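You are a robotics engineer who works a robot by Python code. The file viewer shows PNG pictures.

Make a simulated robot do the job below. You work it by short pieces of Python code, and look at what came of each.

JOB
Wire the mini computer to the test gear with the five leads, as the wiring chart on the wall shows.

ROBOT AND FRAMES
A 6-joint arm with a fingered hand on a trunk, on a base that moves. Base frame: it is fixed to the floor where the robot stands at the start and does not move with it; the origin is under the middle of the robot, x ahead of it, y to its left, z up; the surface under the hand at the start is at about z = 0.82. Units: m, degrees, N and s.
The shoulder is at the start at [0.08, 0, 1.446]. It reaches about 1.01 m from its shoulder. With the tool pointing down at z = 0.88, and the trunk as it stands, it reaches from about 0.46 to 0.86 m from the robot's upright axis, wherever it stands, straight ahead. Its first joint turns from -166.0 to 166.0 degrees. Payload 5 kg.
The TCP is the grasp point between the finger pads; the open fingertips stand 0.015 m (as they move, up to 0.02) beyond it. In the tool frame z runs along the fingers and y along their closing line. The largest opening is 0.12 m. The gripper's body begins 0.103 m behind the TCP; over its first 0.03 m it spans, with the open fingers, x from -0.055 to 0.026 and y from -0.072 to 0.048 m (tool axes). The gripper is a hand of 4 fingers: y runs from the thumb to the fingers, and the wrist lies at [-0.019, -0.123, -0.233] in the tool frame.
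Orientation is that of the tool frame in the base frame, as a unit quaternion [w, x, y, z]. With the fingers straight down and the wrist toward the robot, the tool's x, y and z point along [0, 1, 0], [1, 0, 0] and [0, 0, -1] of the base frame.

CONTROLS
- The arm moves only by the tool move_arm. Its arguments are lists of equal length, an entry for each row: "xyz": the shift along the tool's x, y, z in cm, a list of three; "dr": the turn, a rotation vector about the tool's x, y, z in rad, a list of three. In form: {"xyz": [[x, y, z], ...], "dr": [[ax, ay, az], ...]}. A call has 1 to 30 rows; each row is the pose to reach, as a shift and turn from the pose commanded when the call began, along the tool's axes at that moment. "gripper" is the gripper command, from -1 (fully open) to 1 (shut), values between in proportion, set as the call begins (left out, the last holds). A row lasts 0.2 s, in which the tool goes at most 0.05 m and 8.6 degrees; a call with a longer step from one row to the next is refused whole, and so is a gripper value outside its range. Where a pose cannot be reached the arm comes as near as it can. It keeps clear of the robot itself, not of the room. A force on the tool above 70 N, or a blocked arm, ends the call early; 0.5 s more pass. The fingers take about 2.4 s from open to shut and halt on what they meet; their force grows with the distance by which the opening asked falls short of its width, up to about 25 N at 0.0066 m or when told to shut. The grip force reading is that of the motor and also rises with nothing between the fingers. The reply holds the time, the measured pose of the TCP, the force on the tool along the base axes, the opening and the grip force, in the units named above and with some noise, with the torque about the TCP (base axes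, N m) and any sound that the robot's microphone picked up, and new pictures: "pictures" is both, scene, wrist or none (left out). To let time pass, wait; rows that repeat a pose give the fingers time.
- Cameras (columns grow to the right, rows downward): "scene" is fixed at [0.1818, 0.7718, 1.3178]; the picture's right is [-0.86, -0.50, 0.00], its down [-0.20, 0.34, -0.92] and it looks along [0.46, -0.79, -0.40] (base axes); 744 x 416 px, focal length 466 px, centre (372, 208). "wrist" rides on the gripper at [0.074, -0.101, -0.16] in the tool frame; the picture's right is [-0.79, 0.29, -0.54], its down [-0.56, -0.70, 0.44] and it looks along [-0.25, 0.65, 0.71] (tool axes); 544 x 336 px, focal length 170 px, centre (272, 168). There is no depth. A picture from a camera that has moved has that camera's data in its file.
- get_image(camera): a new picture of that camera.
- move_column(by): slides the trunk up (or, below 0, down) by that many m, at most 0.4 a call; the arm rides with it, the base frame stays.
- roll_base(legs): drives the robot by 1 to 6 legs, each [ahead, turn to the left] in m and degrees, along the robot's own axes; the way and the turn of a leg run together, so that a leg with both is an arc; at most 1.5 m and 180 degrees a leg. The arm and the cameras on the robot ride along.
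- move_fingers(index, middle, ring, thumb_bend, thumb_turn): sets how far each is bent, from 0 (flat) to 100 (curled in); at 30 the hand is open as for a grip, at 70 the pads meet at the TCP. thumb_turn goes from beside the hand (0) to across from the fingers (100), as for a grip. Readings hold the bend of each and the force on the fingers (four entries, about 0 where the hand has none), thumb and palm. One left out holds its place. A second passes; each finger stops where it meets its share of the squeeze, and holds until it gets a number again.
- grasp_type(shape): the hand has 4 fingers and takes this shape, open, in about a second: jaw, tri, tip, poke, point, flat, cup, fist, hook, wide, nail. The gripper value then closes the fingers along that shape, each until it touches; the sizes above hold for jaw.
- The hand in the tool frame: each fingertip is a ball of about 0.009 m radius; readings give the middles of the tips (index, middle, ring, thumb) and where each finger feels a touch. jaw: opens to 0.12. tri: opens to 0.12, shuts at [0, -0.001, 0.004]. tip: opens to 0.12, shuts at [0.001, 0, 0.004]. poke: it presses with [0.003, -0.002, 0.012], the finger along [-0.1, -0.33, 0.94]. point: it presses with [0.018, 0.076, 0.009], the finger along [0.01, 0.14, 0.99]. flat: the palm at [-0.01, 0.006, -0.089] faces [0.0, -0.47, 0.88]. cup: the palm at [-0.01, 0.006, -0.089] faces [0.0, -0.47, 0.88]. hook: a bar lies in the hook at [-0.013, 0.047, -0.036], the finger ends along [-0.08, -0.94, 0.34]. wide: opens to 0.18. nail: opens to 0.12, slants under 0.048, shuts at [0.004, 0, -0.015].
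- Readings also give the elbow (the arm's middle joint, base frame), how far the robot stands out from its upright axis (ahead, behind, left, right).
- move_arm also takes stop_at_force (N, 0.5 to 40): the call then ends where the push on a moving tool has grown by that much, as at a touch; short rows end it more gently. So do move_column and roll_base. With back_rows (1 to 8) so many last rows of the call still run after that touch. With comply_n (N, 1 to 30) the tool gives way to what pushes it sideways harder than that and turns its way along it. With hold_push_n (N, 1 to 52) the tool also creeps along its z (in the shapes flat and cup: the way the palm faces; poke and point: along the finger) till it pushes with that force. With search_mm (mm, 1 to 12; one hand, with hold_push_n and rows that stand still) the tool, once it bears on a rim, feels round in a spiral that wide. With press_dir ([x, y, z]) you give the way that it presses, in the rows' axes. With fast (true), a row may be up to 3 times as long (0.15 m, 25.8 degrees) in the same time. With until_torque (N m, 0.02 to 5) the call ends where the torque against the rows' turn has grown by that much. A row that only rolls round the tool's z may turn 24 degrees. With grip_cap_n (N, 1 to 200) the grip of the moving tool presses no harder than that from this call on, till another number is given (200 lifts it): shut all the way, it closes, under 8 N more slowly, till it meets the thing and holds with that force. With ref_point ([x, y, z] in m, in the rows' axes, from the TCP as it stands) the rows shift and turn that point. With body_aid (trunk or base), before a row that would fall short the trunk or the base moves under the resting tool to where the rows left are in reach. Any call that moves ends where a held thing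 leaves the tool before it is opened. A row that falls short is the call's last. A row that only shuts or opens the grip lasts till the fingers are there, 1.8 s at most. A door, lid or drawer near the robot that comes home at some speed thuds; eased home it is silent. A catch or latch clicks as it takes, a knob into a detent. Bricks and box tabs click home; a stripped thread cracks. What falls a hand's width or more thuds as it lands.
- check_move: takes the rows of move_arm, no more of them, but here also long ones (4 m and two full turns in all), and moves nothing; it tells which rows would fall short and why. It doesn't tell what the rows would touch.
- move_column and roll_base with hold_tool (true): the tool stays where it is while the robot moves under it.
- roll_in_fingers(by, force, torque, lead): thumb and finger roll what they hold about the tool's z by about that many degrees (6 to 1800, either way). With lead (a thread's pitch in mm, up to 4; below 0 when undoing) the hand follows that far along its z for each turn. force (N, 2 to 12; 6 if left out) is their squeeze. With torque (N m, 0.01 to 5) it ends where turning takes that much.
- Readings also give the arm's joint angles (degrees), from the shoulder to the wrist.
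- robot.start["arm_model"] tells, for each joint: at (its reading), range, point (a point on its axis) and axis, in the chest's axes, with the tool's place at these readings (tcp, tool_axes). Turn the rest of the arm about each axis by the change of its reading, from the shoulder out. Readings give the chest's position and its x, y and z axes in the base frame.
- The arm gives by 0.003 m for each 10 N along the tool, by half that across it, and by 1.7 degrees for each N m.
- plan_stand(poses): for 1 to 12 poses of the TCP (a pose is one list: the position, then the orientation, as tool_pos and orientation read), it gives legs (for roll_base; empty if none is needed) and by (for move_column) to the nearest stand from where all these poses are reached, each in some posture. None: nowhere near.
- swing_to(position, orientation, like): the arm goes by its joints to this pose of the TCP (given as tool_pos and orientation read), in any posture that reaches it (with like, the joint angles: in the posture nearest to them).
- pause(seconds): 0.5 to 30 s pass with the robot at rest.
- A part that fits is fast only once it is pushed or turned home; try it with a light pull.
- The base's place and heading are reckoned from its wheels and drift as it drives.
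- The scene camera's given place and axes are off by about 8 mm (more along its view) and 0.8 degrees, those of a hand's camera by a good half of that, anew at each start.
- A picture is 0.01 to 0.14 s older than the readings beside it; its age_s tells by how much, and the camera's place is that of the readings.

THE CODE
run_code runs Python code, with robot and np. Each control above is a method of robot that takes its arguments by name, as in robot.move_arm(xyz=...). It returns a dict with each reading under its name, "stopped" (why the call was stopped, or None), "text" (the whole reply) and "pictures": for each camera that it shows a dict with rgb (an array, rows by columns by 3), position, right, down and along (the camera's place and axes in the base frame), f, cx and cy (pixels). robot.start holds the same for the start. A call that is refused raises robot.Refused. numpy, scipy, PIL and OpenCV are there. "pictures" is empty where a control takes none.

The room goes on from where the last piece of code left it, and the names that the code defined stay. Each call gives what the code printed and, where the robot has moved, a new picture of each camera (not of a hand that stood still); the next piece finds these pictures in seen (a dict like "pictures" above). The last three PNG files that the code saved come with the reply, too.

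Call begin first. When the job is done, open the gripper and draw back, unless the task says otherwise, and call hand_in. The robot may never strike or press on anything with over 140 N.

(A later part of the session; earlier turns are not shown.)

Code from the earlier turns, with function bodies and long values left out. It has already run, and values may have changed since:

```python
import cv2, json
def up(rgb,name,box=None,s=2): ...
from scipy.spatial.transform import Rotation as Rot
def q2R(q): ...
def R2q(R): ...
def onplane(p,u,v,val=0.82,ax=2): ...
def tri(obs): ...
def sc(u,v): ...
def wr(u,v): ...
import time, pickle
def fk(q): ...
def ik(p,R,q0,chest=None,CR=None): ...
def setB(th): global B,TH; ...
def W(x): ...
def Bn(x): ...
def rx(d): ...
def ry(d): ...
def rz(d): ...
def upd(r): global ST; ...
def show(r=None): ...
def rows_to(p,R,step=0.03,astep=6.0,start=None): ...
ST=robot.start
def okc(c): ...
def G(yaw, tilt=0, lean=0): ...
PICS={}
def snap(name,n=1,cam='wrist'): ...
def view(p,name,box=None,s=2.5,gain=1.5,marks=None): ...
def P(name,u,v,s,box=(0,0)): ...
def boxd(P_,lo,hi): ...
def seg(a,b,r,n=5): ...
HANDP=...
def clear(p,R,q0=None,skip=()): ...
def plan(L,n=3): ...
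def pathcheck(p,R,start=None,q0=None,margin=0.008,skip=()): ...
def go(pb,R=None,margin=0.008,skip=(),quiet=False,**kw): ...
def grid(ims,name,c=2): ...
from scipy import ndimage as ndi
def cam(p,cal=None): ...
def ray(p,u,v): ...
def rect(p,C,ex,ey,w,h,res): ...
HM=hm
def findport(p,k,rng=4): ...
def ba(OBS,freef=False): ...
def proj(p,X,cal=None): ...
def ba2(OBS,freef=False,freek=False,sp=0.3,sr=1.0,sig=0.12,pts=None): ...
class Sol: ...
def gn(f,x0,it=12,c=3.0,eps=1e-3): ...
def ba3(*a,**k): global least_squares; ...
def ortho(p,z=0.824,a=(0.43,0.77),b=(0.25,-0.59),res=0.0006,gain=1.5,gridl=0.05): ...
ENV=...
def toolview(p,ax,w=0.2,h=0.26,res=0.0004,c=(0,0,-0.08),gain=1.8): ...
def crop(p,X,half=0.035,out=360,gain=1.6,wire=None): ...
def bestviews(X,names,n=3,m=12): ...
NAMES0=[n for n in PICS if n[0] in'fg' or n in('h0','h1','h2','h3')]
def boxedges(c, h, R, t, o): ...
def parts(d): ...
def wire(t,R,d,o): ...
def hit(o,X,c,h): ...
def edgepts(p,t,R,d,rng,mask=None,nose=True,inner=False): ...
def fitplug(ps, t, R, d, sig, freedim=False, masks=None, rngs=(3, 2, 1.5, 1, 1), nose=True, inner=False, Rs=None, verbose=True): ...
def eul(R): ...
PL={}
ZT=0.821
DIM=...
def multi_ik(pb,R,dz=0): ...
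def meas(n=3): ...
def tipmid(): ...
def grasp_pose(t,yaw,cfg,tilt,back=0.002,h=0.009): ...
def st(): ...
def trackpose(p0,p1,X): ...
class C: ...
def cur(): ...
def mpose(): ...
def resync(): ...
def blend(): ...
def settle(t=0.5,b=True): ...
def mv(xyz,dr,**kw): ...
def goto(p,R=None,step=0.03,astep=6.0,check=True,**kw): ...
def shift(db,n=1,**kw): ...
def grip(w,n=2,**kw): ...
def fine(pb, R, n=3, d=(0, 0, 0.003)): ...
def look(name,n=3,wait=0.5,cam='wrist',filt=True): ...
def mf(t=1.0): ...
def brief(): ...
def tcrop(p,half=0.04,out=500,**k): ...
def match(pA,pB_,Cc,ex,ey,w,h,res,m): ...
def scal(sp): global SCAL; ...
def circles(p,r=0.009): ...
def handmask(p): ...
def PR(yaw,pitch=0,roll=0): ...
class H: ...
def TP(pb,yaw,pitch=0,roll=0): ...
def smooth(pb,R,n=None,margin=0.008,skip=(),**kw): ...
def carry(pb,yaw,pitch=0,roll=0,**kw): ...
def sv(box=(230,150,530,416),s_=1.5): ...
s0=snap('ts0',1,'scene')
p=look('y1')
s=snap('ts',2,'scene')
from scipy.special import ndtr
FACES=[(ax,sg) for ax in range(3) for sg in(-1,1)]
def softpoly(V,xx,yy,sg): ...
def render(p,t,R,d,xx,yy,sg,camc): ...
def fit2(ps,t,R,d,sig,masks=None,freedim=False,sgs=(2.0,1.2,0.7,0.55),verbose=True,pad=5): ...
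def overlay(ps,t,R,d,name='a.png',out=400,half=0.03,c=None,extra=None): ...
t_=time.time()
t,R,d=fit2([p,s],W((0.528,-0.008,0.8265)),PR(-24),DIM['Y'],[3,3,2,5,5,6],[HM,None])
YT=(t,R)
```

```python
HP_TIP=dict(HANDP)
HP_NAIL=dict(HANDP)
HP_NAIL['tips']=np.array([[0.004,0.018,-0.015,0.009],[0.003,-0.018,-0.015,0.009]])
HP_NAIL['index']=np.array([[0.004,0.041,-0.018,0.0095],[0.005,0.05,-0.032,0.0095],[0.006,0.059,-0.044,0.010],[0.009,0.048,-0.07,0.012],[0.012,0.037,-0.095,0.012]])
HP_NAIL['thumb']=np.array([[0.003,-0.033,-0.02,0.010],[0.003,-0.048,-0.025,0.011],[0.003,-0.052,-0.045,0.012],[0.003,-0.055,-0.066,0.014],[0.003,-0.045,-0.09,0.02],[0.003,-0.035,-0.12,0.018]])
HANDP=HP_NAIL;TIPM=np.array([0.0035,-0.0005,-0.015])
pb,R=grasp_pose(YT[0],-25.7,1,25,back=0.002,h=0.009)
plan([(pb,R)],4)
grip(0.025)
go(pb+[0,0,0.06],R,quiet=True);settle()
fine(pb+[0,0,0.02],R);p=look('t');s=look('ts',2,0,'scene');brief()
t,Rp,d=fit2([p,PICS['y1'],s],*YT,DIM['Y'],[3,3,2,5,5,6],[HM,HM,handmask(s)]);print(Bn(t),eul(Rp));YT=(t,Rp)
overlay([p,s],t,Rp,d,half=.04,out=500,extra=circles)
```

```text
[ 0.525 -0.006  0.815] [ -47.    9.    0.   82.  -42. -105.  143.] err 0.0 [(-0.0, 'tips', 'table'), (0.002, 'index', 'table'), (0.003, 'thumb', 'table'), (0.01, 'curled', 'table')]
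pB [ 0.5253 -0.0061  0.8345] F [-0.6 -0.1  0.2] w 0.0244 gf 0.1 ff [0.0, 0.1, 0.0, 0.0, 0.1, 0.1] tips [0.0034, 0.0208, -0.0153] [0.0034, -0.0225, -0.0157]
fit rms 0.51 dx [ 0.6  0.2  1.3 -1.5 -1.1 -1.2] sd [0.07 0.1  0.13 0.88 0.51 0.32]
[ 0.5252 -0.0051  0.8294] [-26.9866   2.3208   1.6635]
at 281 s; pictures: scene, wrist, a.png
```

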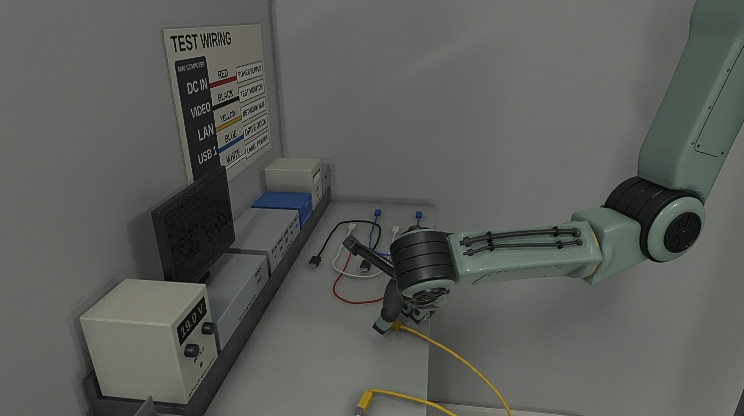

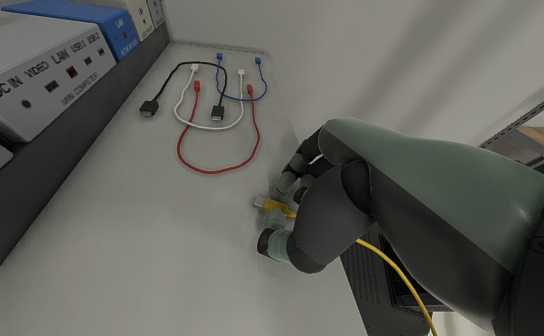

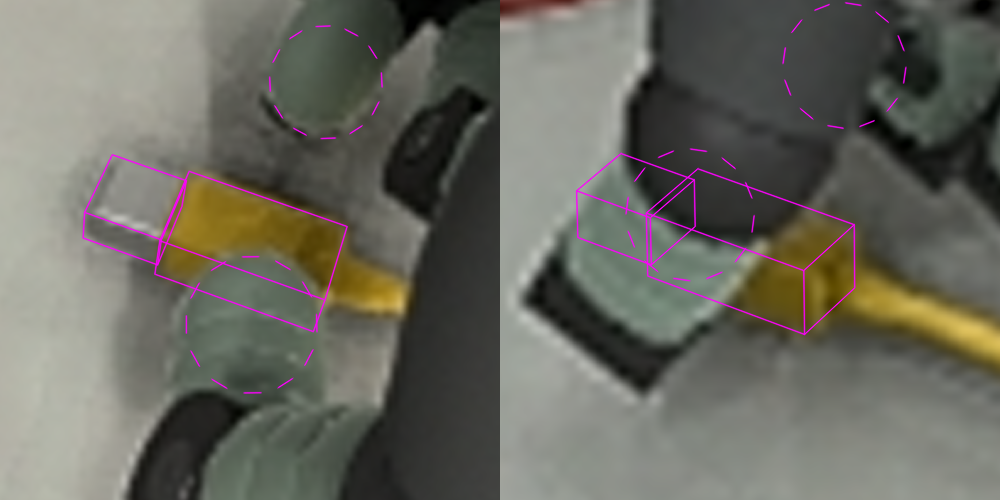

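```python
pb,R=grasp_pose(YT[0],-26.5,1,25,back=0.002,h=0.009)
goto(W(pb+[0,0,0.006]),R,step=0.005);settle()
r=shift((0,0,-0.009),9,stop_at_force=2.5);print(r['stopped'],mf(),Bn(C.p)-pb)
shift((0,0,-0.001));mf();brief()
dn=list(C.R.T@[0,0,-1.])
r=grip(0,6,grip_cap_n=5,hold_push_n=3,press_dir=dn);mf();brief()
pa=look('ta',3,filt=False)
shift((0,0,0.016),4);mf();brief()
grip(0,3,grip_cap_n=200);mf();brief()
p=look('t',3);s=look('ts',3,0,'scene')
def mcrop(p,half=0.035,out=500,**k): return crop(p,p['tool'][0]+p['tool'][1]@TIPM,half,out,**k)[0]
grid([mcrop(pa),mcrop(p),mcrop(s)],'a.png',3)
```

```text
stopped in row 9: the force on the tool changed by as much as was asked; the commanded pose now lies on the row's line, as far along as the tool got [ 0.5624 -0.0761  1.02  ] [0.001  0.0006 0.0016]
pB [ 0.527  -0.0054  0.8155] F [-0.1  0.4  2.4] w 0.0247 gf 0.0 ff [0.0, 0.0, 0.0, 0.0, 3.2, 0.0] tips [0.0034, 0.0208, -0.0153] [0.0024, -0.0218, -0.0164]
pB [ 0.5269 -0.0038  0.8149] F [0.  0.6 2.5] w 0.009 gf 4.9 ff [4.6, 0.0, 0.1, 0.0, 7.2, 0.0] tips [0.0045, 0.0114, -0.0158] [0.0043, -0.0163, -0.0171]
pB [ 0.5269 -0.0038  0.8309] F [-0.3  0.2  0. ] w 0.0079 gf 2.6 ff [3.1, 0.0, 0.0, 0.0, 3.1, 0.0] tips [0.0055, 0.0119, -0.0147] [0.0024, -0.0179, -0.0159]
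pB [ 0.5269 -0.0038  0.8309] F [ 0.1 -0.  -0.3] w 0.0062 gf 11.2 ff [10.5, 0.1, 0.0, 0.1, 10.4, 0.0] tips [0.0043, 0.0101, -0.0137] [0.0027, -0.0174, -0.0153]
at 297 s; pictures: scene, wrist, a.png
```

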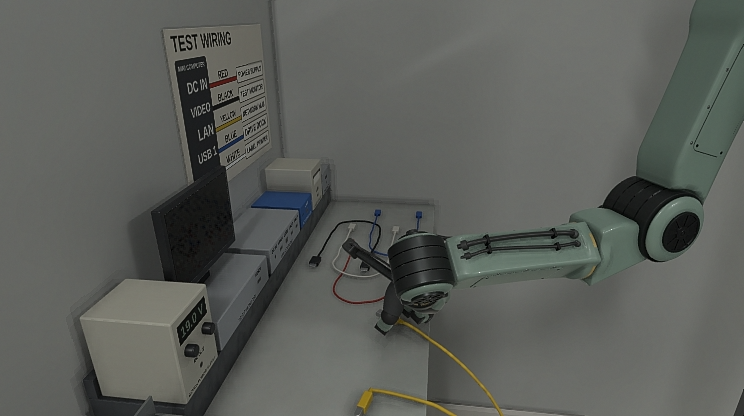

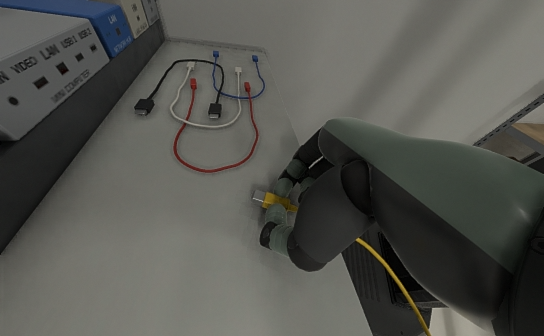

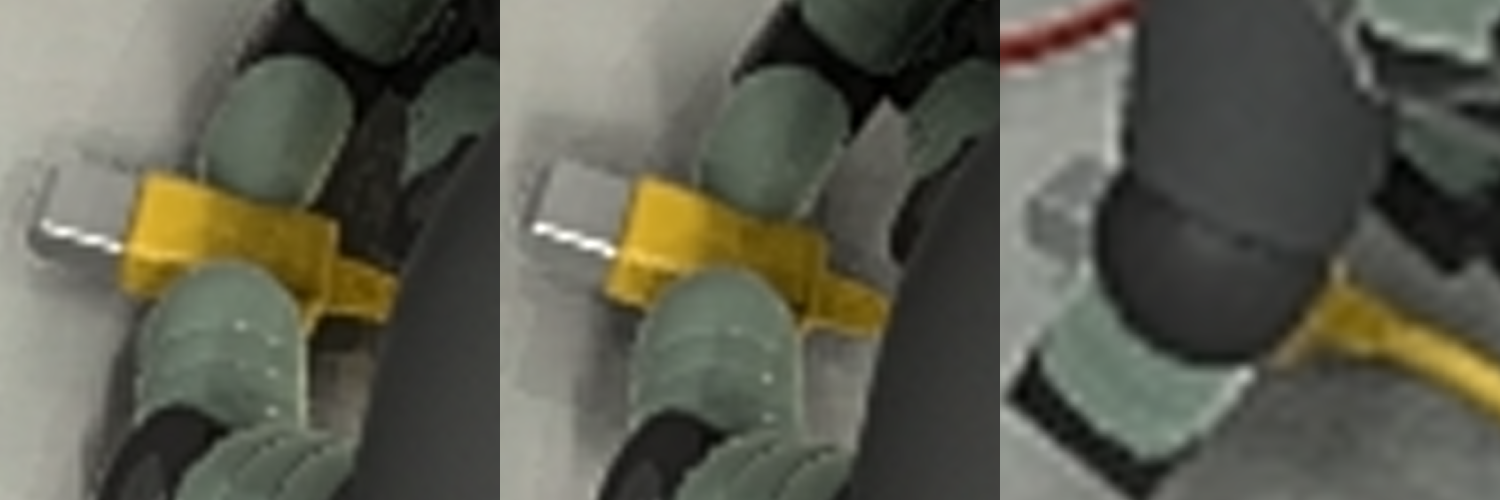

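```python
def handmask2(p):
    a=cv2.GaussianBlur(np.asarray(p['rgb'],np.float32),(0,0),.6);r,g,b=a[...,0],a[...,1],a[...,2]
    m=(((g-r)>0.10*g+1.5)&((g-b)>0.03*g)).astype(np.uint8)
    m=cv2.morphologyEx(m,cv2.MORPH_OPEN,np.ones((2,2),np.uint8));m=cv2.morphologyEx(m,cv2.MORPH_CLOSE,np.ones((3,3),np.uint8))
    m=cv2.dilate(m,np.ones((3,3),np.uint8))
    if p['rgb'].shape[1]<600:
        cv2.fillPoly(m,[np.array([(330,112),(544,160),(544,336),(300,336),(255,258),(258,226),(290,228),(297,205),(303,192),(296,186),(300,176),(282,174),(290,150)])],1)
    return m
def tooltrue(p):
    # tool pose that goes with the camera pose of this picture
    return np.array(p['position'])-p['tool'][1]@CAMT,p['tool'][1]
CAMT=np.mean([q2R(PICS[n]['st']['orientation']).T@(PICS[n]['position']-np.array(PICS[n]['st']['tool_pos'])) for n in NAMES0],0);print(CAMT)
def inhand(col,sig=(2,0.4,2,4,8,4),scene=False,name=None,verbose=True,sgs=(1.2,0.7,0.55),sig_y=True):
    p=look('ih',3);pos,R=tooltrue(p);ps=[p];ms=[handmask2(p)]
    if scene: s=look('ihs',3,0,'scene');ps.append(s);ms.append(handmask2(s))
    Rp=R@H.Rrel.T;t=pos+R@H.off
    if sig_y: t=t+R[:,1]*(tipmid()[1]-H.off[1])
    t,Rp,d=fit2(ps,t,Rp,DIM[col],sig,ms,sgs=sgs,verbose=verbose)
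    H.off=R.T@(t-pos);H.Rrel=Rp.T@R
    print('held: off',(H.off*1000).round(1),'rel tips(plug frame)',(Rp.T@R@(H.off-tipmid())*1000).round(1),'ypr',eul(Rp).round(1),'w',round(np.linalg.norm(np.subtract(ST['fingertips'][0],ST['fingertips'][3]))*1000,1),'gf',ST['finger_force'])
    H.im=[crop(x,t,0.035,400,wire=wire(t,Rp,d,cam(x)[0]))[0] for x in ps]
    if name: grid(H.im,name,len(ps))
    return t,Rp
H.Rrel=PR(-26.5).T@C.R;H.off=tipmid()+H.Rrel.T@[0.002,0,-0.0015]
inhand('Y');ims=H.im
carry((0.56,0.0,0.87),-15,margin=0.003);carry((0.70,0.075,0.86),0);inhand('Y');ims+=H.im
settle(30);settle(30);inhand('Y');ims+=H.im;grid(ims,'a.png',3)
```

```text
[ 0.0736 -0.1011 -0.1608]
fit rms 0.59 dx [ 0.5  0.2  0.4 16.2  0.5 -0.4] sd [0.08 0.27 0.44 0.53 0.83 0.66]
held: off [  5.3  -3.8 -12.4] rel tips(plug frame) [ 2.5 -0.1 -1.1] ypr [-26.9   0.6  16.1] w 27.6 gf 11.8
fit rms 0.6 dx [ 0.5  0.1 -1.1  0.9  0.3  2.6] sd [0.08 0.33 0.3  0.5  0.77 0.81]
held: off [  5.3  -4.1 -11.3] rel tips(plug frame) [ 3.  -0.3 -2.1] ypr [2.3 0.5 0.9] w 27.6 gf 11.5
fit rms 0.61 dx [ 0.1  0.1 -1.   0.1 -1.1 -1. ] sd [0.08 0.34 0.3  0.52 0.8  0.87]
held: off [  4.9  -3.3 -10.5] rel tips(plug frame) [ 3.1 -0.9 -3.8] ypr [ 1.3 -0.6  0.9] w 29.0 gf 11.2
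at 365 s; pictures: scene, wrist, a.png
```

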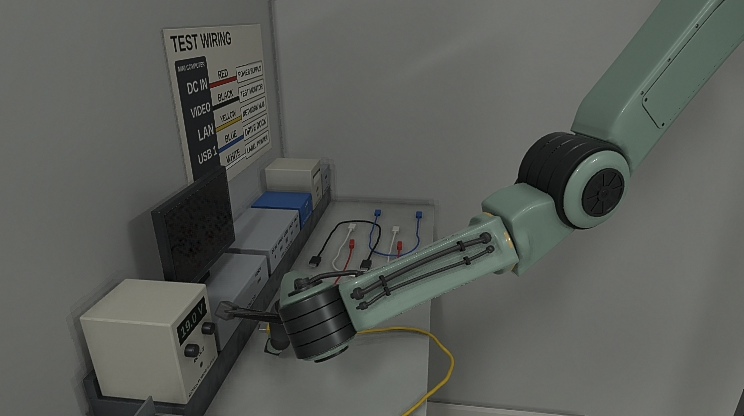

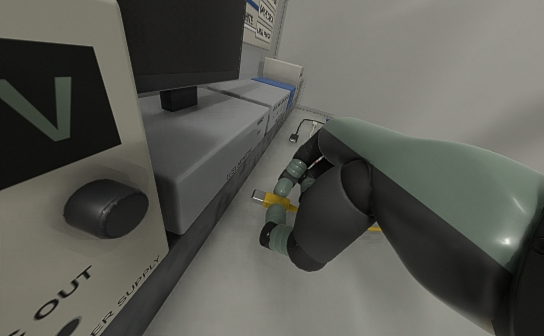

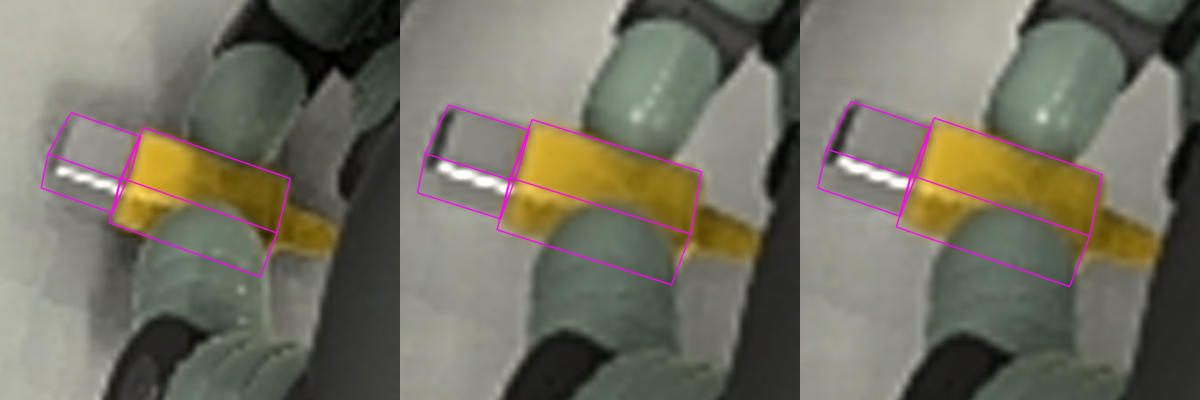

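```python
H.Rrel=PR(-26.5).T@G(-26.5,25);H.off=np.array([0.0053,-0.0038,-0.0124])
def putdown(ab,yaw,col,lift=0.05,open_=0.012):
    zc=ZT+DIM[col][2]/2000
    carry((*ab,zc+0.010),yaw,margin=0.001);settle()
    r=shift((0,0,-0.014),10,stop_at_force=1.8);print('touch' if r['stopped'] else 'no touch',Bn(C.p+C.R@H.off))
    grip(DIM[col][1]/1000+open_,3);settle()
    shift((0,0,lift),5)
putdown((0.705,0.08),0,'Y')
go((0.60,0.05,0.93),G(40,20,0),quiet=True);go((0.58,0.08,0.97),G(65,10,-5),quiet=True)
p=look('y2');s=snap('ts',2,'scene')
grid([ortho(p,0.825,(0.35,0.77),(0.32,-0.1),0.0008),ortho(s,0.825,(0.35,0.77),(0.32,-0.1),0.0008)],'a.png')
```

```text
touch [0.7051 0.0803 0.8289]
at 377 s; pictures: scene, wrist, a.png
```

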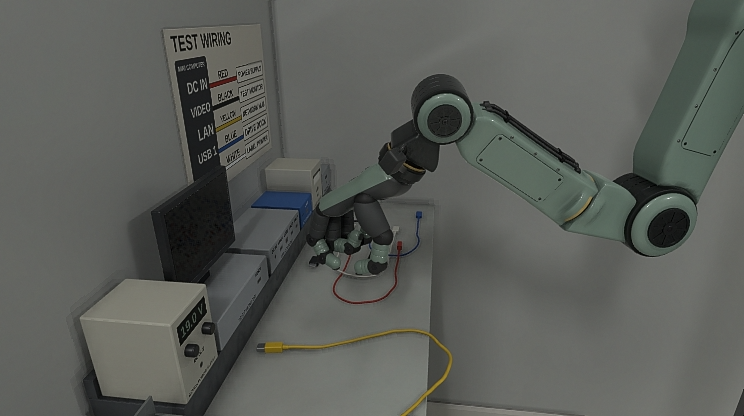

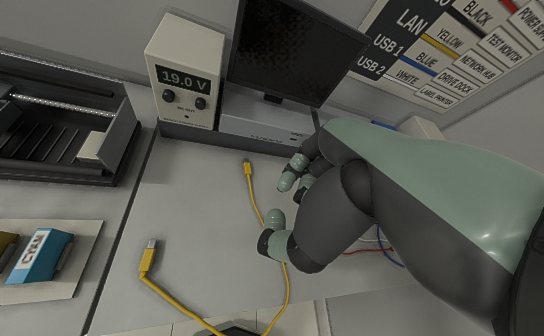

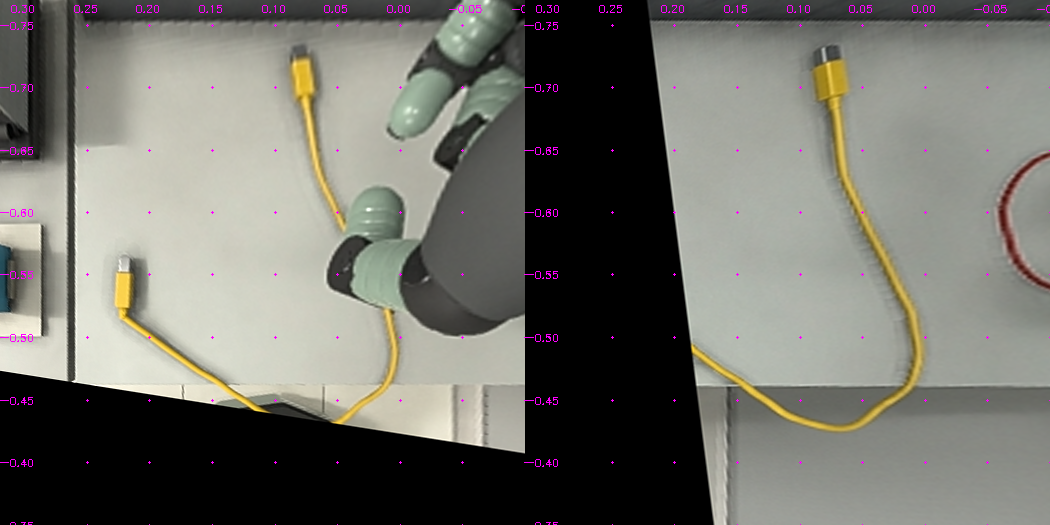

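```python
go((0.60,0.12,0.90),G(80,10,5),quiet=True);p2=look('y3')
go((0.54,0.17,0.92),G(50,20,0),quiet=True);p3=look('y4')
ims=[]
for roll,z in((0,0.8265),(90,0.828)):
    t,R,d=fit2([p,p2,p3],W((0.537,0.221,z)),PR(0,0,roll),DIM['Y'],[3,3,2,5,5,5],[HM]*3);print(Bn(t),eul(R))
    ims+=[crop(x,t,0.03,330,wire=wire(t,R,d,cam(x)[0]))[0] for x in(p,p2,p3)]
grid(ims,'a.png',3)
```

```text
fit rms 0.5 dx [ 0.2 -0.4  4.3 -0.9 -0.1 -2.1] sd [0.05 0.03 0.15 0.27 0.49 0.1 ]
[0.5372 0.2206 0.8308] [-2.1255 -0.1379 -0.9237]
fit rms 0.48 dx [-1.1  8.5  0.7  0.8 -2.9 -0.5] sd [0.06 0.16 0.03 0.22 0.1  0.48]
[0.5359 0.2203 0.8365] [-2.8898  0.5513 90.7547]
at 381 s; pictures: scene, wrist, a.png
```

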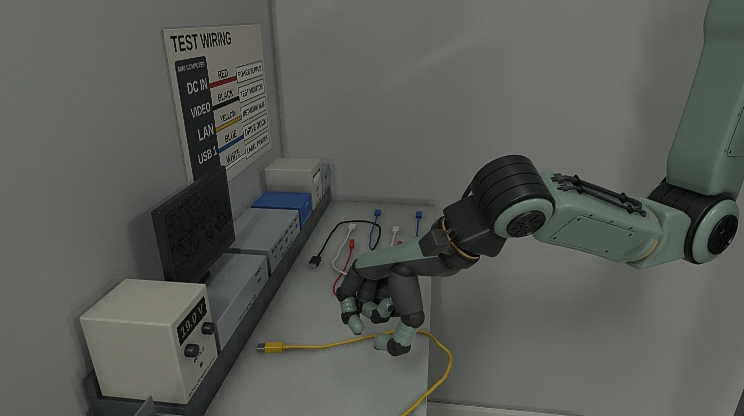

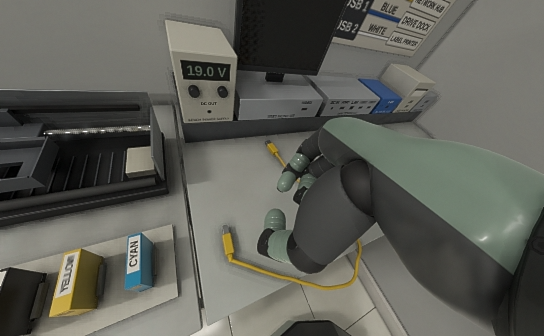

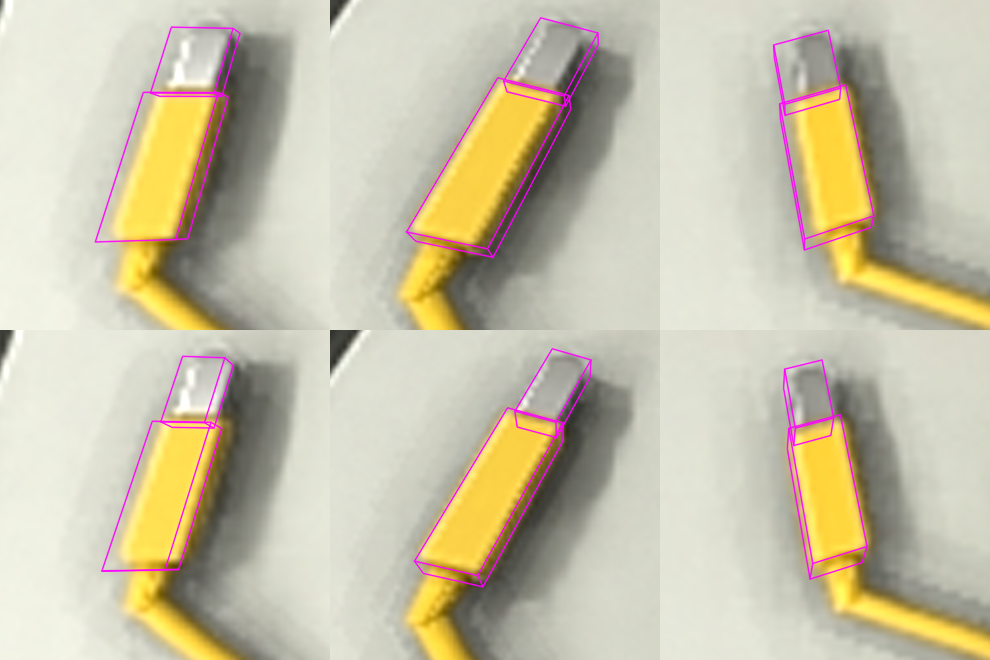

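```python
ENV['ink']=((0.46,0.30,0.8),(0.62,0.7,0.875));ENV['box']=((0.63,0.28,0.8),(0.9,0.7,0.93))
def shape(n):
    global HANDP,TIPM
    upd(robot.grasp_type(shape=n));H.shape=n
    HANDP,TIPM=(HP_NAIL,np.array([0.0035,-0.001,-0.0155])) if n=='nail' else (HP_TIP,np.array([0.001,-0.0005,0.0045]))
def pick(t,yaw,width,cfg=1,tilt=25,back=0.002,zc=None,extra=0.011,hover=0.05,press=3,margin=0.004):
    pb,R=grasp_pose(t,yaw,cfg,tilt,back=back,h=0.009)
    grip(width+extra)
    go(pb+[0,0,hover],R,quiet=True,margin=margin);settle()
    fine(pb+[0,0,0.018],R,2);goto(W(pb+[0,0,0.006]),R,step=0.004);settle()
    r=shift((0,0,-0.009),9,stop_at_force=2.0);print('touch' if r['stopped'] else 'no touch',(Bn(C.p)-pb).round(4))
    dn=list(C.R.T@[0,0,-1.])
    r=grip(0,6,grip_cap_n=5,hold_push_n=press,press_dir=dn);brief()
    grip(0,2,grip_cap_n=200);settle(0.5,False);brief()
    Rp=PR(yaw);H.Rrel=Rp.T@C.R
    H.off=tipmid()+H.Rrel.T@[back,0,(zc or t[2])-(C.p+C.R@tipmid())[2]]
    shift((0,0,0.016),4);settle();brief()
go((0.54,0.17,0.95),G(30,20,0),quiet=True);shape('tip');grip(0.022)
DIM['Ys']=[27,10.7,13.7,13,8,11.7]
pick(W((0.5365,0.2205,0.828)),-2.5,0.0107)
inhand('Ys',sig=(2,0.4,2,1,6,4),name='a.png')
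```

```text
touch [-0.0008  0.0015  0.0028]
pB [0.5317 0.2213 0.8353] F [0.1 0.4 3.1] w 0.0054 gf 4.9 ff [5.3, 0.0, 0.1, 0.0, 7.0, 0.0] tips [0.002, 0.0125, 0.0056] [0.0, -0.0143, 0.0043]
pB [0.5317 0.2213 0.8353] F [0.7 0.9 2.4] w 0.0057 gf 24.8 ff [24.1, 0.0, 0.0, 0.0, 26.4, 0.0] tips [0.0028, 0.0122, 0.0049] [-0.0003, -0.0123, 0.0038]
pB [0.5317 0.2212 0.8512] F [ 0.2 -0.1 -0. ] w 0.0071 gf 11.3 ff [11.0, 0.1, 0.0, 0.0, 11.0, 0.0] tips [0.0028, 0.0122, 0.0049] [0.0012, -0.0133, 0.0027]
fit rms 0.62 dx [  1.6   0.2  -2.   -0.   24.6 -16.5] sd [0.1  0.35 0.62 0.73 0.76 0.56]
held: off [ 2.  -0.7 11.2] rel tips(plug frame) [ 5.4  1.4 -4.8] ypr [-20.3  24.1  -4. ] w 25.6 gf 10.7
at 401 s; pictures: scene, wrist, a.png
```

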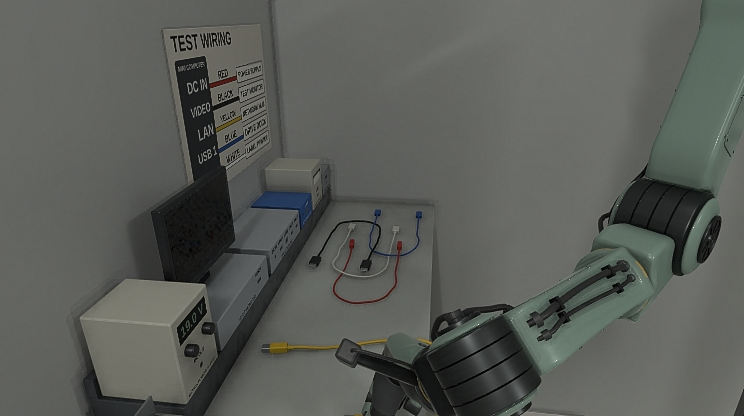

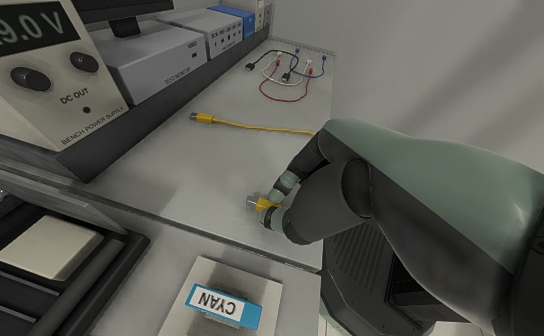

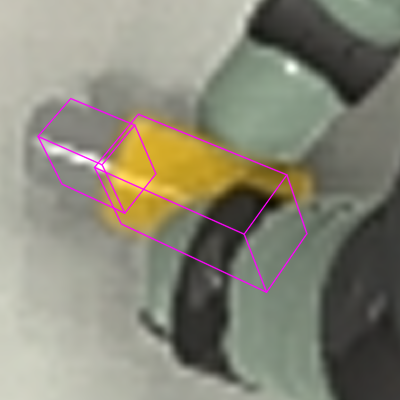

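```python
H.Rrel=PR(-2.5).T@G(-2.5,25);H.off=tipmid()+H.Rrel.T@[0.002,0,-0.004]
carry((0.62,0.2,0.86),0,margin=0.003);carry((0.70,0.185,0.85),0,margin=0.003)
putdown((0.705,0.18),0,'Ys',lift=0.03)
go((0.64,0.1,0.92),G(20,20,0),quiet=True,margin=0.003)
go((0.62,-0.01,0.90),G(60,0,0),quiet=True)
res=[]
for sh,tls in(('tip',(0,12,25,-12,-25)),('nail',(0,12,25,-25))):
    shape(sh);grip(0.016)
    for tl in tls:
        R=G(90,tl);pb=np.array([0.68,-0.02,ZT+0.009])-Bn(R@TIPM)
        go(pb+[0,0,0.015],R,quiet=True,margin=0.001);fine(pb+[0,0,0.007],R,2);p0=Bn(C.p);zs=[];Fs=[]
        for i in range(10):
            shift((0,0,-0.0012));F=mf(0.5)[2];zs.append((C.p+C.R@TIPM)[2]-ZT);Fs.append(F)
            if F>5: break
        print(sh,tl,[(round(z*1000,1),round(f,1)) for z,f in zip(zs,Fs)][-4:],ST['finger forces'],ST['fingertips'][0],ST['fingertips'][3])
        shift((0,0,0.02),2)
    shift((0,0,0.03),2)
```

```text
touch [0.7055 0.1811 0.83  ]
tip 0 [(np.float64(8.9), np.float64(1.3)), (np.float64(7.7), np.float64(2.9)), (np.float64(6.5), np.float64(4.4)), (np.float64(5.3), np.float64(7.7))] [6.8, 0.0, 0.0, 0.1, 0.6, 0.1] [0.0018, 0.0175, 0.0046] [-0.0004, -0.018, 0.0042]
tip 12 [(np.float64(10.3), np.float64(-0.2)), (np.float64(9.1), np.float64(1.8)), (np.float64(7.9), np.float64(4.1)), (np.float64(6.7), np.float64(6.0))] [0.0, 0.0, 0.0, 0.0, 6.1, 0.0] [0.0015, 0.0173, 0.0054] [-0.0004, -0.018, 0.0042]
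tip 25 [(np.float64(11.0), np.float64(1.6)), (np.float64(9.8), np.float64(4.3)), (np.float64(8.6), np.float64(4.4)), (np.float64(7.4), np.float64(7.6))] [0.0, 0.0, 0.1, 0.1, 7.8, 0.1] [0.0015, 0.0173, 0.0054] [0.0008, -0.0179, 0.0035]
tip -12 [(np.float64(11.2), np.float64(-0.2)), (np.float64(10.0), np.float64(2.1)), (np.float64(8.8), np.float64(3.9)), (np.float64(7.6), np.float64(5.3))] [5.2, 0.0, 0.1, 0.1, 0.4, 0.0] [0.0023, 0.0176, 0.0049] [0.0007, -0.0174, 0.0026]
tip -25 [(np.float64(11.3), np.float64(1.0)), (np.float64(10.1), np.float64(2.4)), (np.float64(8.9), np.float64(4.7)), (np.float64(7.7), np.float64(5.9))] [6.1, 0.0, 0.0, 0.0, 0.1, 0.0] [0.0021, 0.0167, 0.0048] [-0.0011, -0.0177, 0.0032]
nail 0 [(np.float64(8.1), np.float64(1.0)), (np.float64(6.9), np.float64(3.3)), (np.float64(5.7), np.float64(3.8)), (np.float64(4.5), np.float64(5.7))] [5.7, 0.1, 0.0, 0.1, 0.1, 0.1] [0.0039, 0.0167, -0.0151] [0.003, -0.0189, -0.0169]
nail 12 [(np.float64(10.1), np.float64(-0.1)), (np.float64(8.9), np.float64(0.3)), (np.float64(7.7), np.float64(3.1)), (np.float64(6.5), np.float64(5.5))] [0.1, 0.1, 0.0, 0.0, 5.6, 0.0] [0.0055, 0.0181, -0.0157] [0.0033, -0.0177, -0.0169]
nail 25 [(np.float64(10.3), np.float64(0.6)), (np.float64(9.1), np.float64(2.0)), (np.float64(7.9), np.float64(4.6)), (np.float64(6.7), np.float64(6.1))] [0.0, 0.1, 0.0, 0.1, 5.9, 0.0] [0.0055, 0.0181, -0.0157] [0.0029, -0.0177, -0.0167]
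nail -25 [(np.float64(10.0), np.float64(0.2)), (np.float64(8.8), np.float64(0.0)), (np.float64(7.6), np.float64(3.0)), (np.float64(6.4), np.float64(5.6))] [5.6, 0.0, 0.0, 0.0, 0.0, 0.0] [0.0039, 0.0168, -0.0136] [0.0033, -0.0192, -0.017]
at 535 s; pictures: scene, wrist
```

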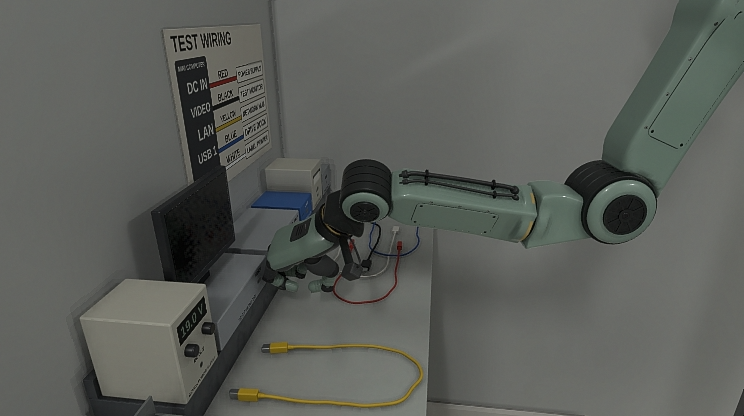

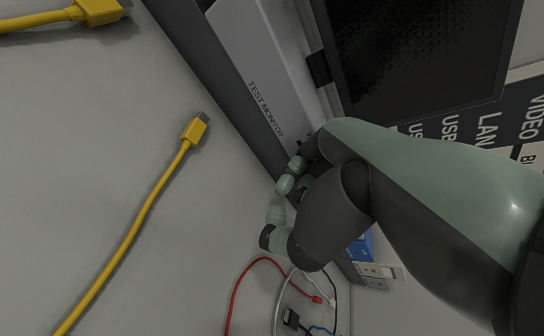

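```python
shift((0,0,0.03),2);shape('tip');grip(0.018)
t=W((0.5354,-0.2987,0.826))
pb,R=grasp_pose(t,-87,-1,0,back=0.0)
go(pb+[0,0,0.08],R,quiet=True);fine(pb+[0,0,0.03],R,2);p=look('r0');s=look('ts',2,0,'scene')
t,Rp,d=fit2([p,PICS['h3'],PICS['g6'],PICS['h2']],t,PR(-87),DIM['R'],[3,3,.3,1,1,5],[handmask2(p),HM,HM,HM]);print(Bn(t),eul(Rp))
fine(pb+[0,0,0.012],R,2);p=look('r0');s=look('ts',2,0,'scene')
overlay([p,s],t,Rp,d,half=.05,out=500,extra=circles)
```

```text
fit rms 0.5 dx [-0.7  0.7 -1.3  6.6  3.1 -0.5] sd [0.05 0.02 0.07 0.32 0.35 0.1 ]
[ 0.536  -0.298   0.8247] [-87.2772   3.0793   6.5906]
at 547 s; pictures: scene, wrist, a.png
```

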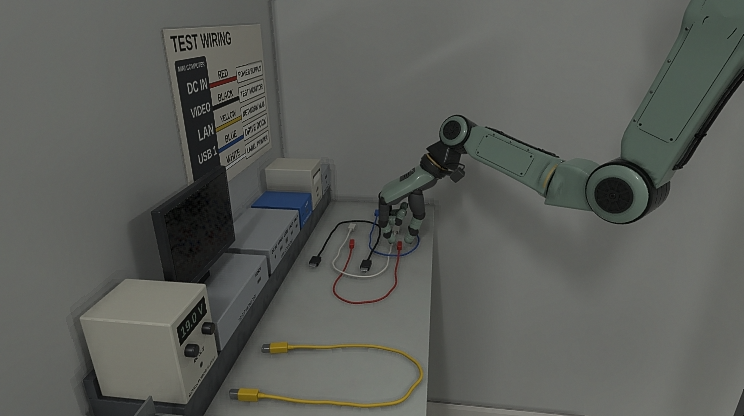

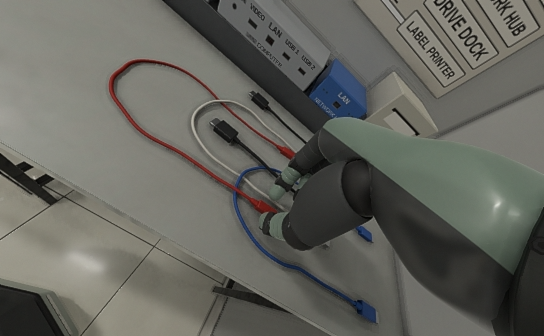

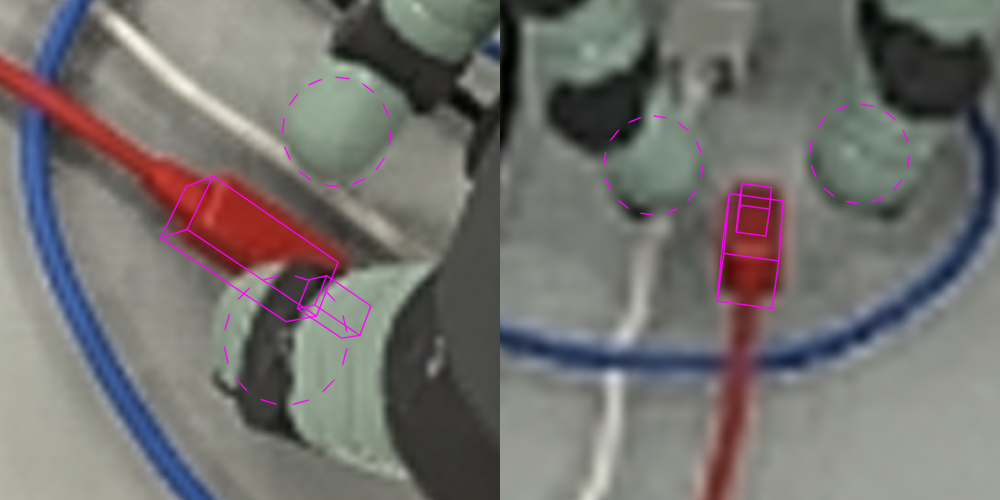

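```python
goto(W(pb+[-0.002,0,0.003]),R,step=0.003,stop_at_force=2.0);settle();brief()
shift((-0.009,0,0),4);settle();shift((0.0025,0,0));settle();brief()
p=look('r0');s=look('ts',2,0,'scene')
t=W((0.528,-0.2987,0.826))
overlay([p,s],t,PR(-87),d,half=.05,out=500,extra=circles)
```

```text
pB [ 0.534  -0.2993  0.8374] F [0.5 0.2 0.5] w 0.0184 gf 0.1 ff [0.0, 0.0, 0.0, 0.0, 0.0, 0.0] tips [0.0015, 0.0181, 0.0052] [-0.0008, -0.0193, 0.0029]
pB [ 0.5275 -0.2984  0.8375] F [0.2 0.1 0. ] w 0.0185 gf 0.1 ff [0.0, 0.1, 0.0, 0.0, 0.1, 0.0] tips [0.0015, 0.0181, 0.0052] [-0.0008, -0.0193, 0.0029]
at 552 s; pictures: scene, wrist, a.png
```

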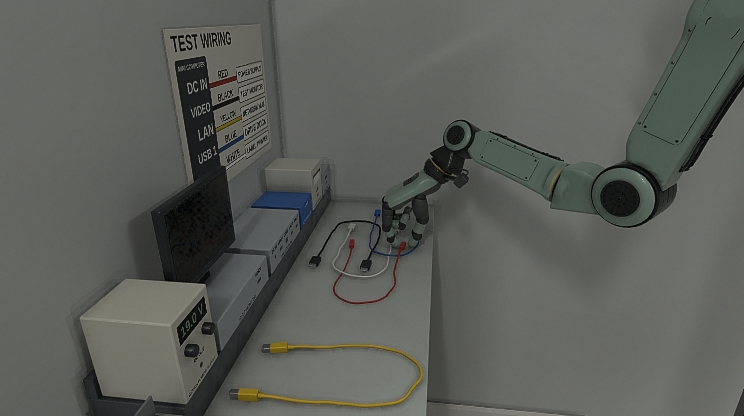

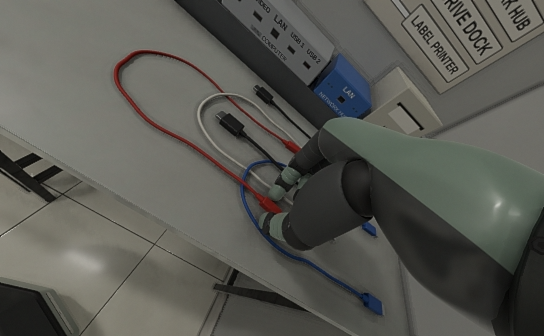

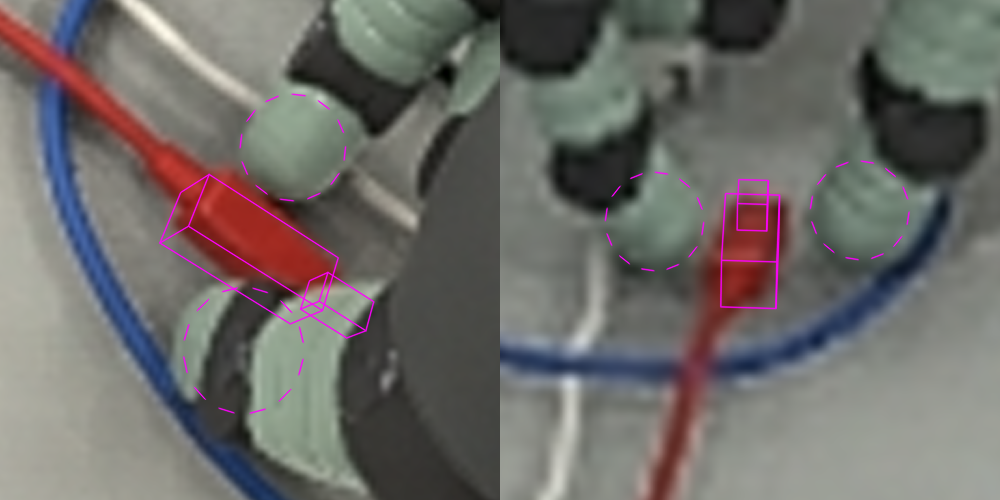

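```python
def tipdist(): return round(float(np.linalg.norm(np.subtract(ST['fingertips'][0],ST['fingertips'][3])))*1000,1)
def brief(): print('pB',Bn(C.p).round(4),'tipz',round(((C.p+C.R@tipmid())[2]-ZT)*1000,1),'F',Bn(ST.get('mean force',ST['force'])).round(1),'d',tipdist(),'gf',ST['finger_force'],'ff',ST['finger forces'][0],ST['finger forces'][4],'mid',(tipmid()*1000).round(1))
def grab(yaw,zc,back,press=4,lift=0.016):
    r=shift((0,0,-0.009),9,stop_at_force=2.0);print('touch' if r['stopped'] else 'no touch');brief()
    dn=list(C.R.T@[0,0,-1.])
    r=grip(0,6,grip_cap_n=5,hold_push_n=press,press_dir=dn);brief()
    grip(0,2,grip_cap_n=10);settle(0.5,False);brief()
    Rp=PR(yaw);H.Rrel=Rp.T@C.R
    H.off=tipmid()+H.Rrel.T@[back,0,zc-(C.p+C.R@tipmid())[2]]
    shift((0,0,lift),4);settle();brief()
shift((0.001,0,0))
grab(-90,0.826,0.0)
p=look('t',3);s=look('ts',3,0,'scene');grid([mcrop(p),mcrop(s)],'a.png',2)
```

```text
touch
pB [ 0.5284 -0.2975  0.8358] tipz 10.6 F [0.3 0.1 1.1] d 37.3 gf 0.1 ff 0.5 0.0 mid [ 0.2 -0.7  4.2]
pB [ 0.5291 -0.2973  0.8356] tipz 10.2 F [ 0.4 -0.4  3.8] d 25.4 gf 5.0 ff 6.5 8.0 mid [ 0.9 -0.3  4.4]
pB [ 0.5291 -0.2973  0.8356] tipz 10.6 F [1.  0.7 3.9] d 24.5 gf 10.0 ff 13.0 8.8 mid [0.9 0.  4. ]
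pB [ 0.5286 -0.2972  0.8491] tipz 24.2 F [-0.1 -0.2 -0.6] d 24.5 gf 10.0 ff 8.9 8.7 mid [0.9 0.  4. ]
at 561 s; pictures: scene, wrist, a.png
```

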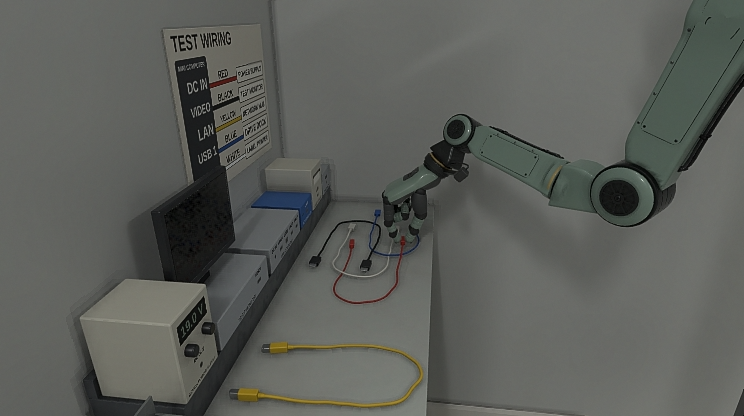

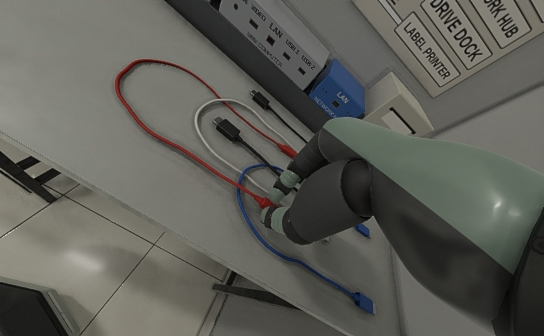

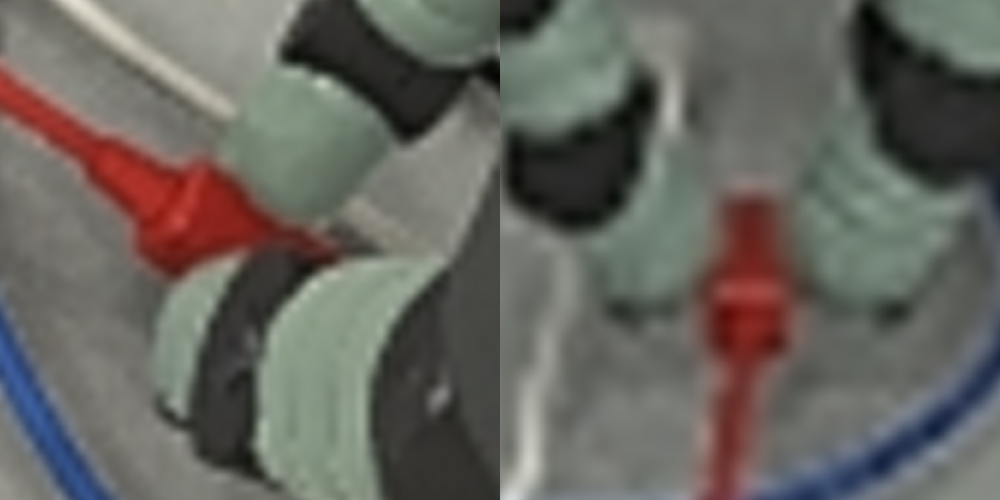

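```python
def tryplan(L):
    q=ST['joint angles']
    for a in L:
        pb_,R_=TP(*a);q,e,o=clear(W(pb_),R_,q);print(a,q.round(),round(e,1),o[0])
L=[((0.56,-0.24,1.0),-90,25,0),((0.60,-0.15,1.17),-80,55,10),((0.62,-0.10,1.28),-70,70,10),((0.63,-0.08,1.35),-60,80,10),((0.66,-0.03,1.38),0,80,0)]
tryplan(L)
ims=[]
for a in L[:3]:
    carry(*a,n=18,margin=0.003);settle();brief();ims.append(sv((260,120,480,380),2))
grid(ims,'a.png',3)
```

```text
((0.56, -0.24, 1.0), -90, 25, 0) [ -2.   8.   0. 121.  -5. -86. -33.] 0.0 (0.175, 'tips', 'table')
((0.6, -0.15, 1.17), -80, 55, 10) [-24.  11.   0. 135. -26. -85. -49.] 0.0 (0.205, 'index', 'monitor')
((0.62, -0.1, 1.28), -70, 70, 10) [-32.  20.   0. 139. -30. -87. -67.] 0.0 (0.239, 'index', 'wall')
((0.63, -0.08, 1.35), -60, 80, 10) [-31.  24.   0. 143. -22. -87. -80.] 0.0 (0.234, 'tips', 'wall')
((0.66, -0.03, 1.38), 0, 80, 0) [ -3.  33.   0. 134.  55. -92. -97.] 0.0 (0.218, 'tips', 'wall')
pB [ 0.5596 -0.2365  1.0089] tipz 183.9 F [-0.2  0.  -0.4] d 24.5 gf 9.7 ff 8.8 8.8 mid [0.9 0.  4. ]
pB [ 0.5973 -0.1447  1.1769] tipz 352.9 F [ 0.1  0.1 -0.2] d 24.5 gf 10.0 ff 8.8 8.7 mid [0.9 0.  4. ]
pB [ 0.6146 -0.0919  1.2841] tipz 460.9 F [ 0.4  0.2 -0.3] d 24.5 gf 9.9 ff 8.8 8.7 mid [0.9 0.  4. ]
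at 574 s; pictures: scene, wrist, a.png
```

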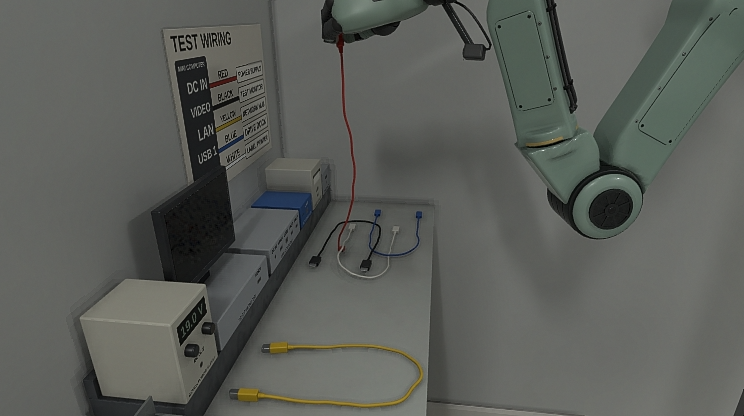

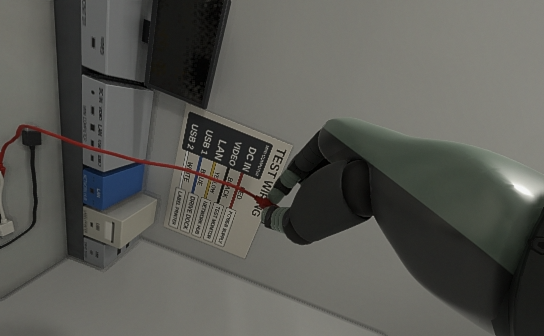

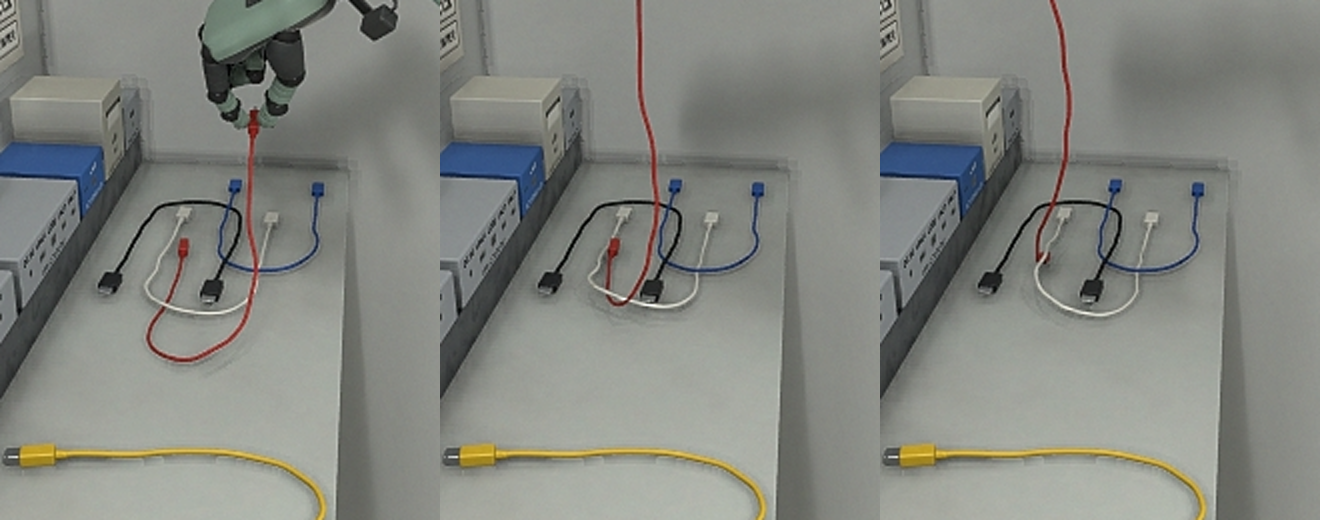

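```python
ims=[]
for a in [((0.655,-0.16,1.32),-70,75,10),((0.665,-0.17,1.365),-65,80,10)]:
    carry(*a,n=16);settle();brief();ims.append(sv((290,190,410,310),4))
grid(ims,'a.png',3)
```

```text
pB [ 0.6504 -0.1524  1.3245] tipz 501.6 F [ 0.1 -0.1 -0.3] d 24.5 gf 10.0 ff 8.7 8.8 mid [0.9 0.  4. ]
pB [ 0.6593 -0.1614  1.3678] tipz 545.1 F [ 0.2  0.3 -0.2] d 25.3 gf 9.9 ff 8.4 8.5 mid [ 1.2 -0.4  3.6]
at 582 s; pictures: scene, wrist, a.png
```

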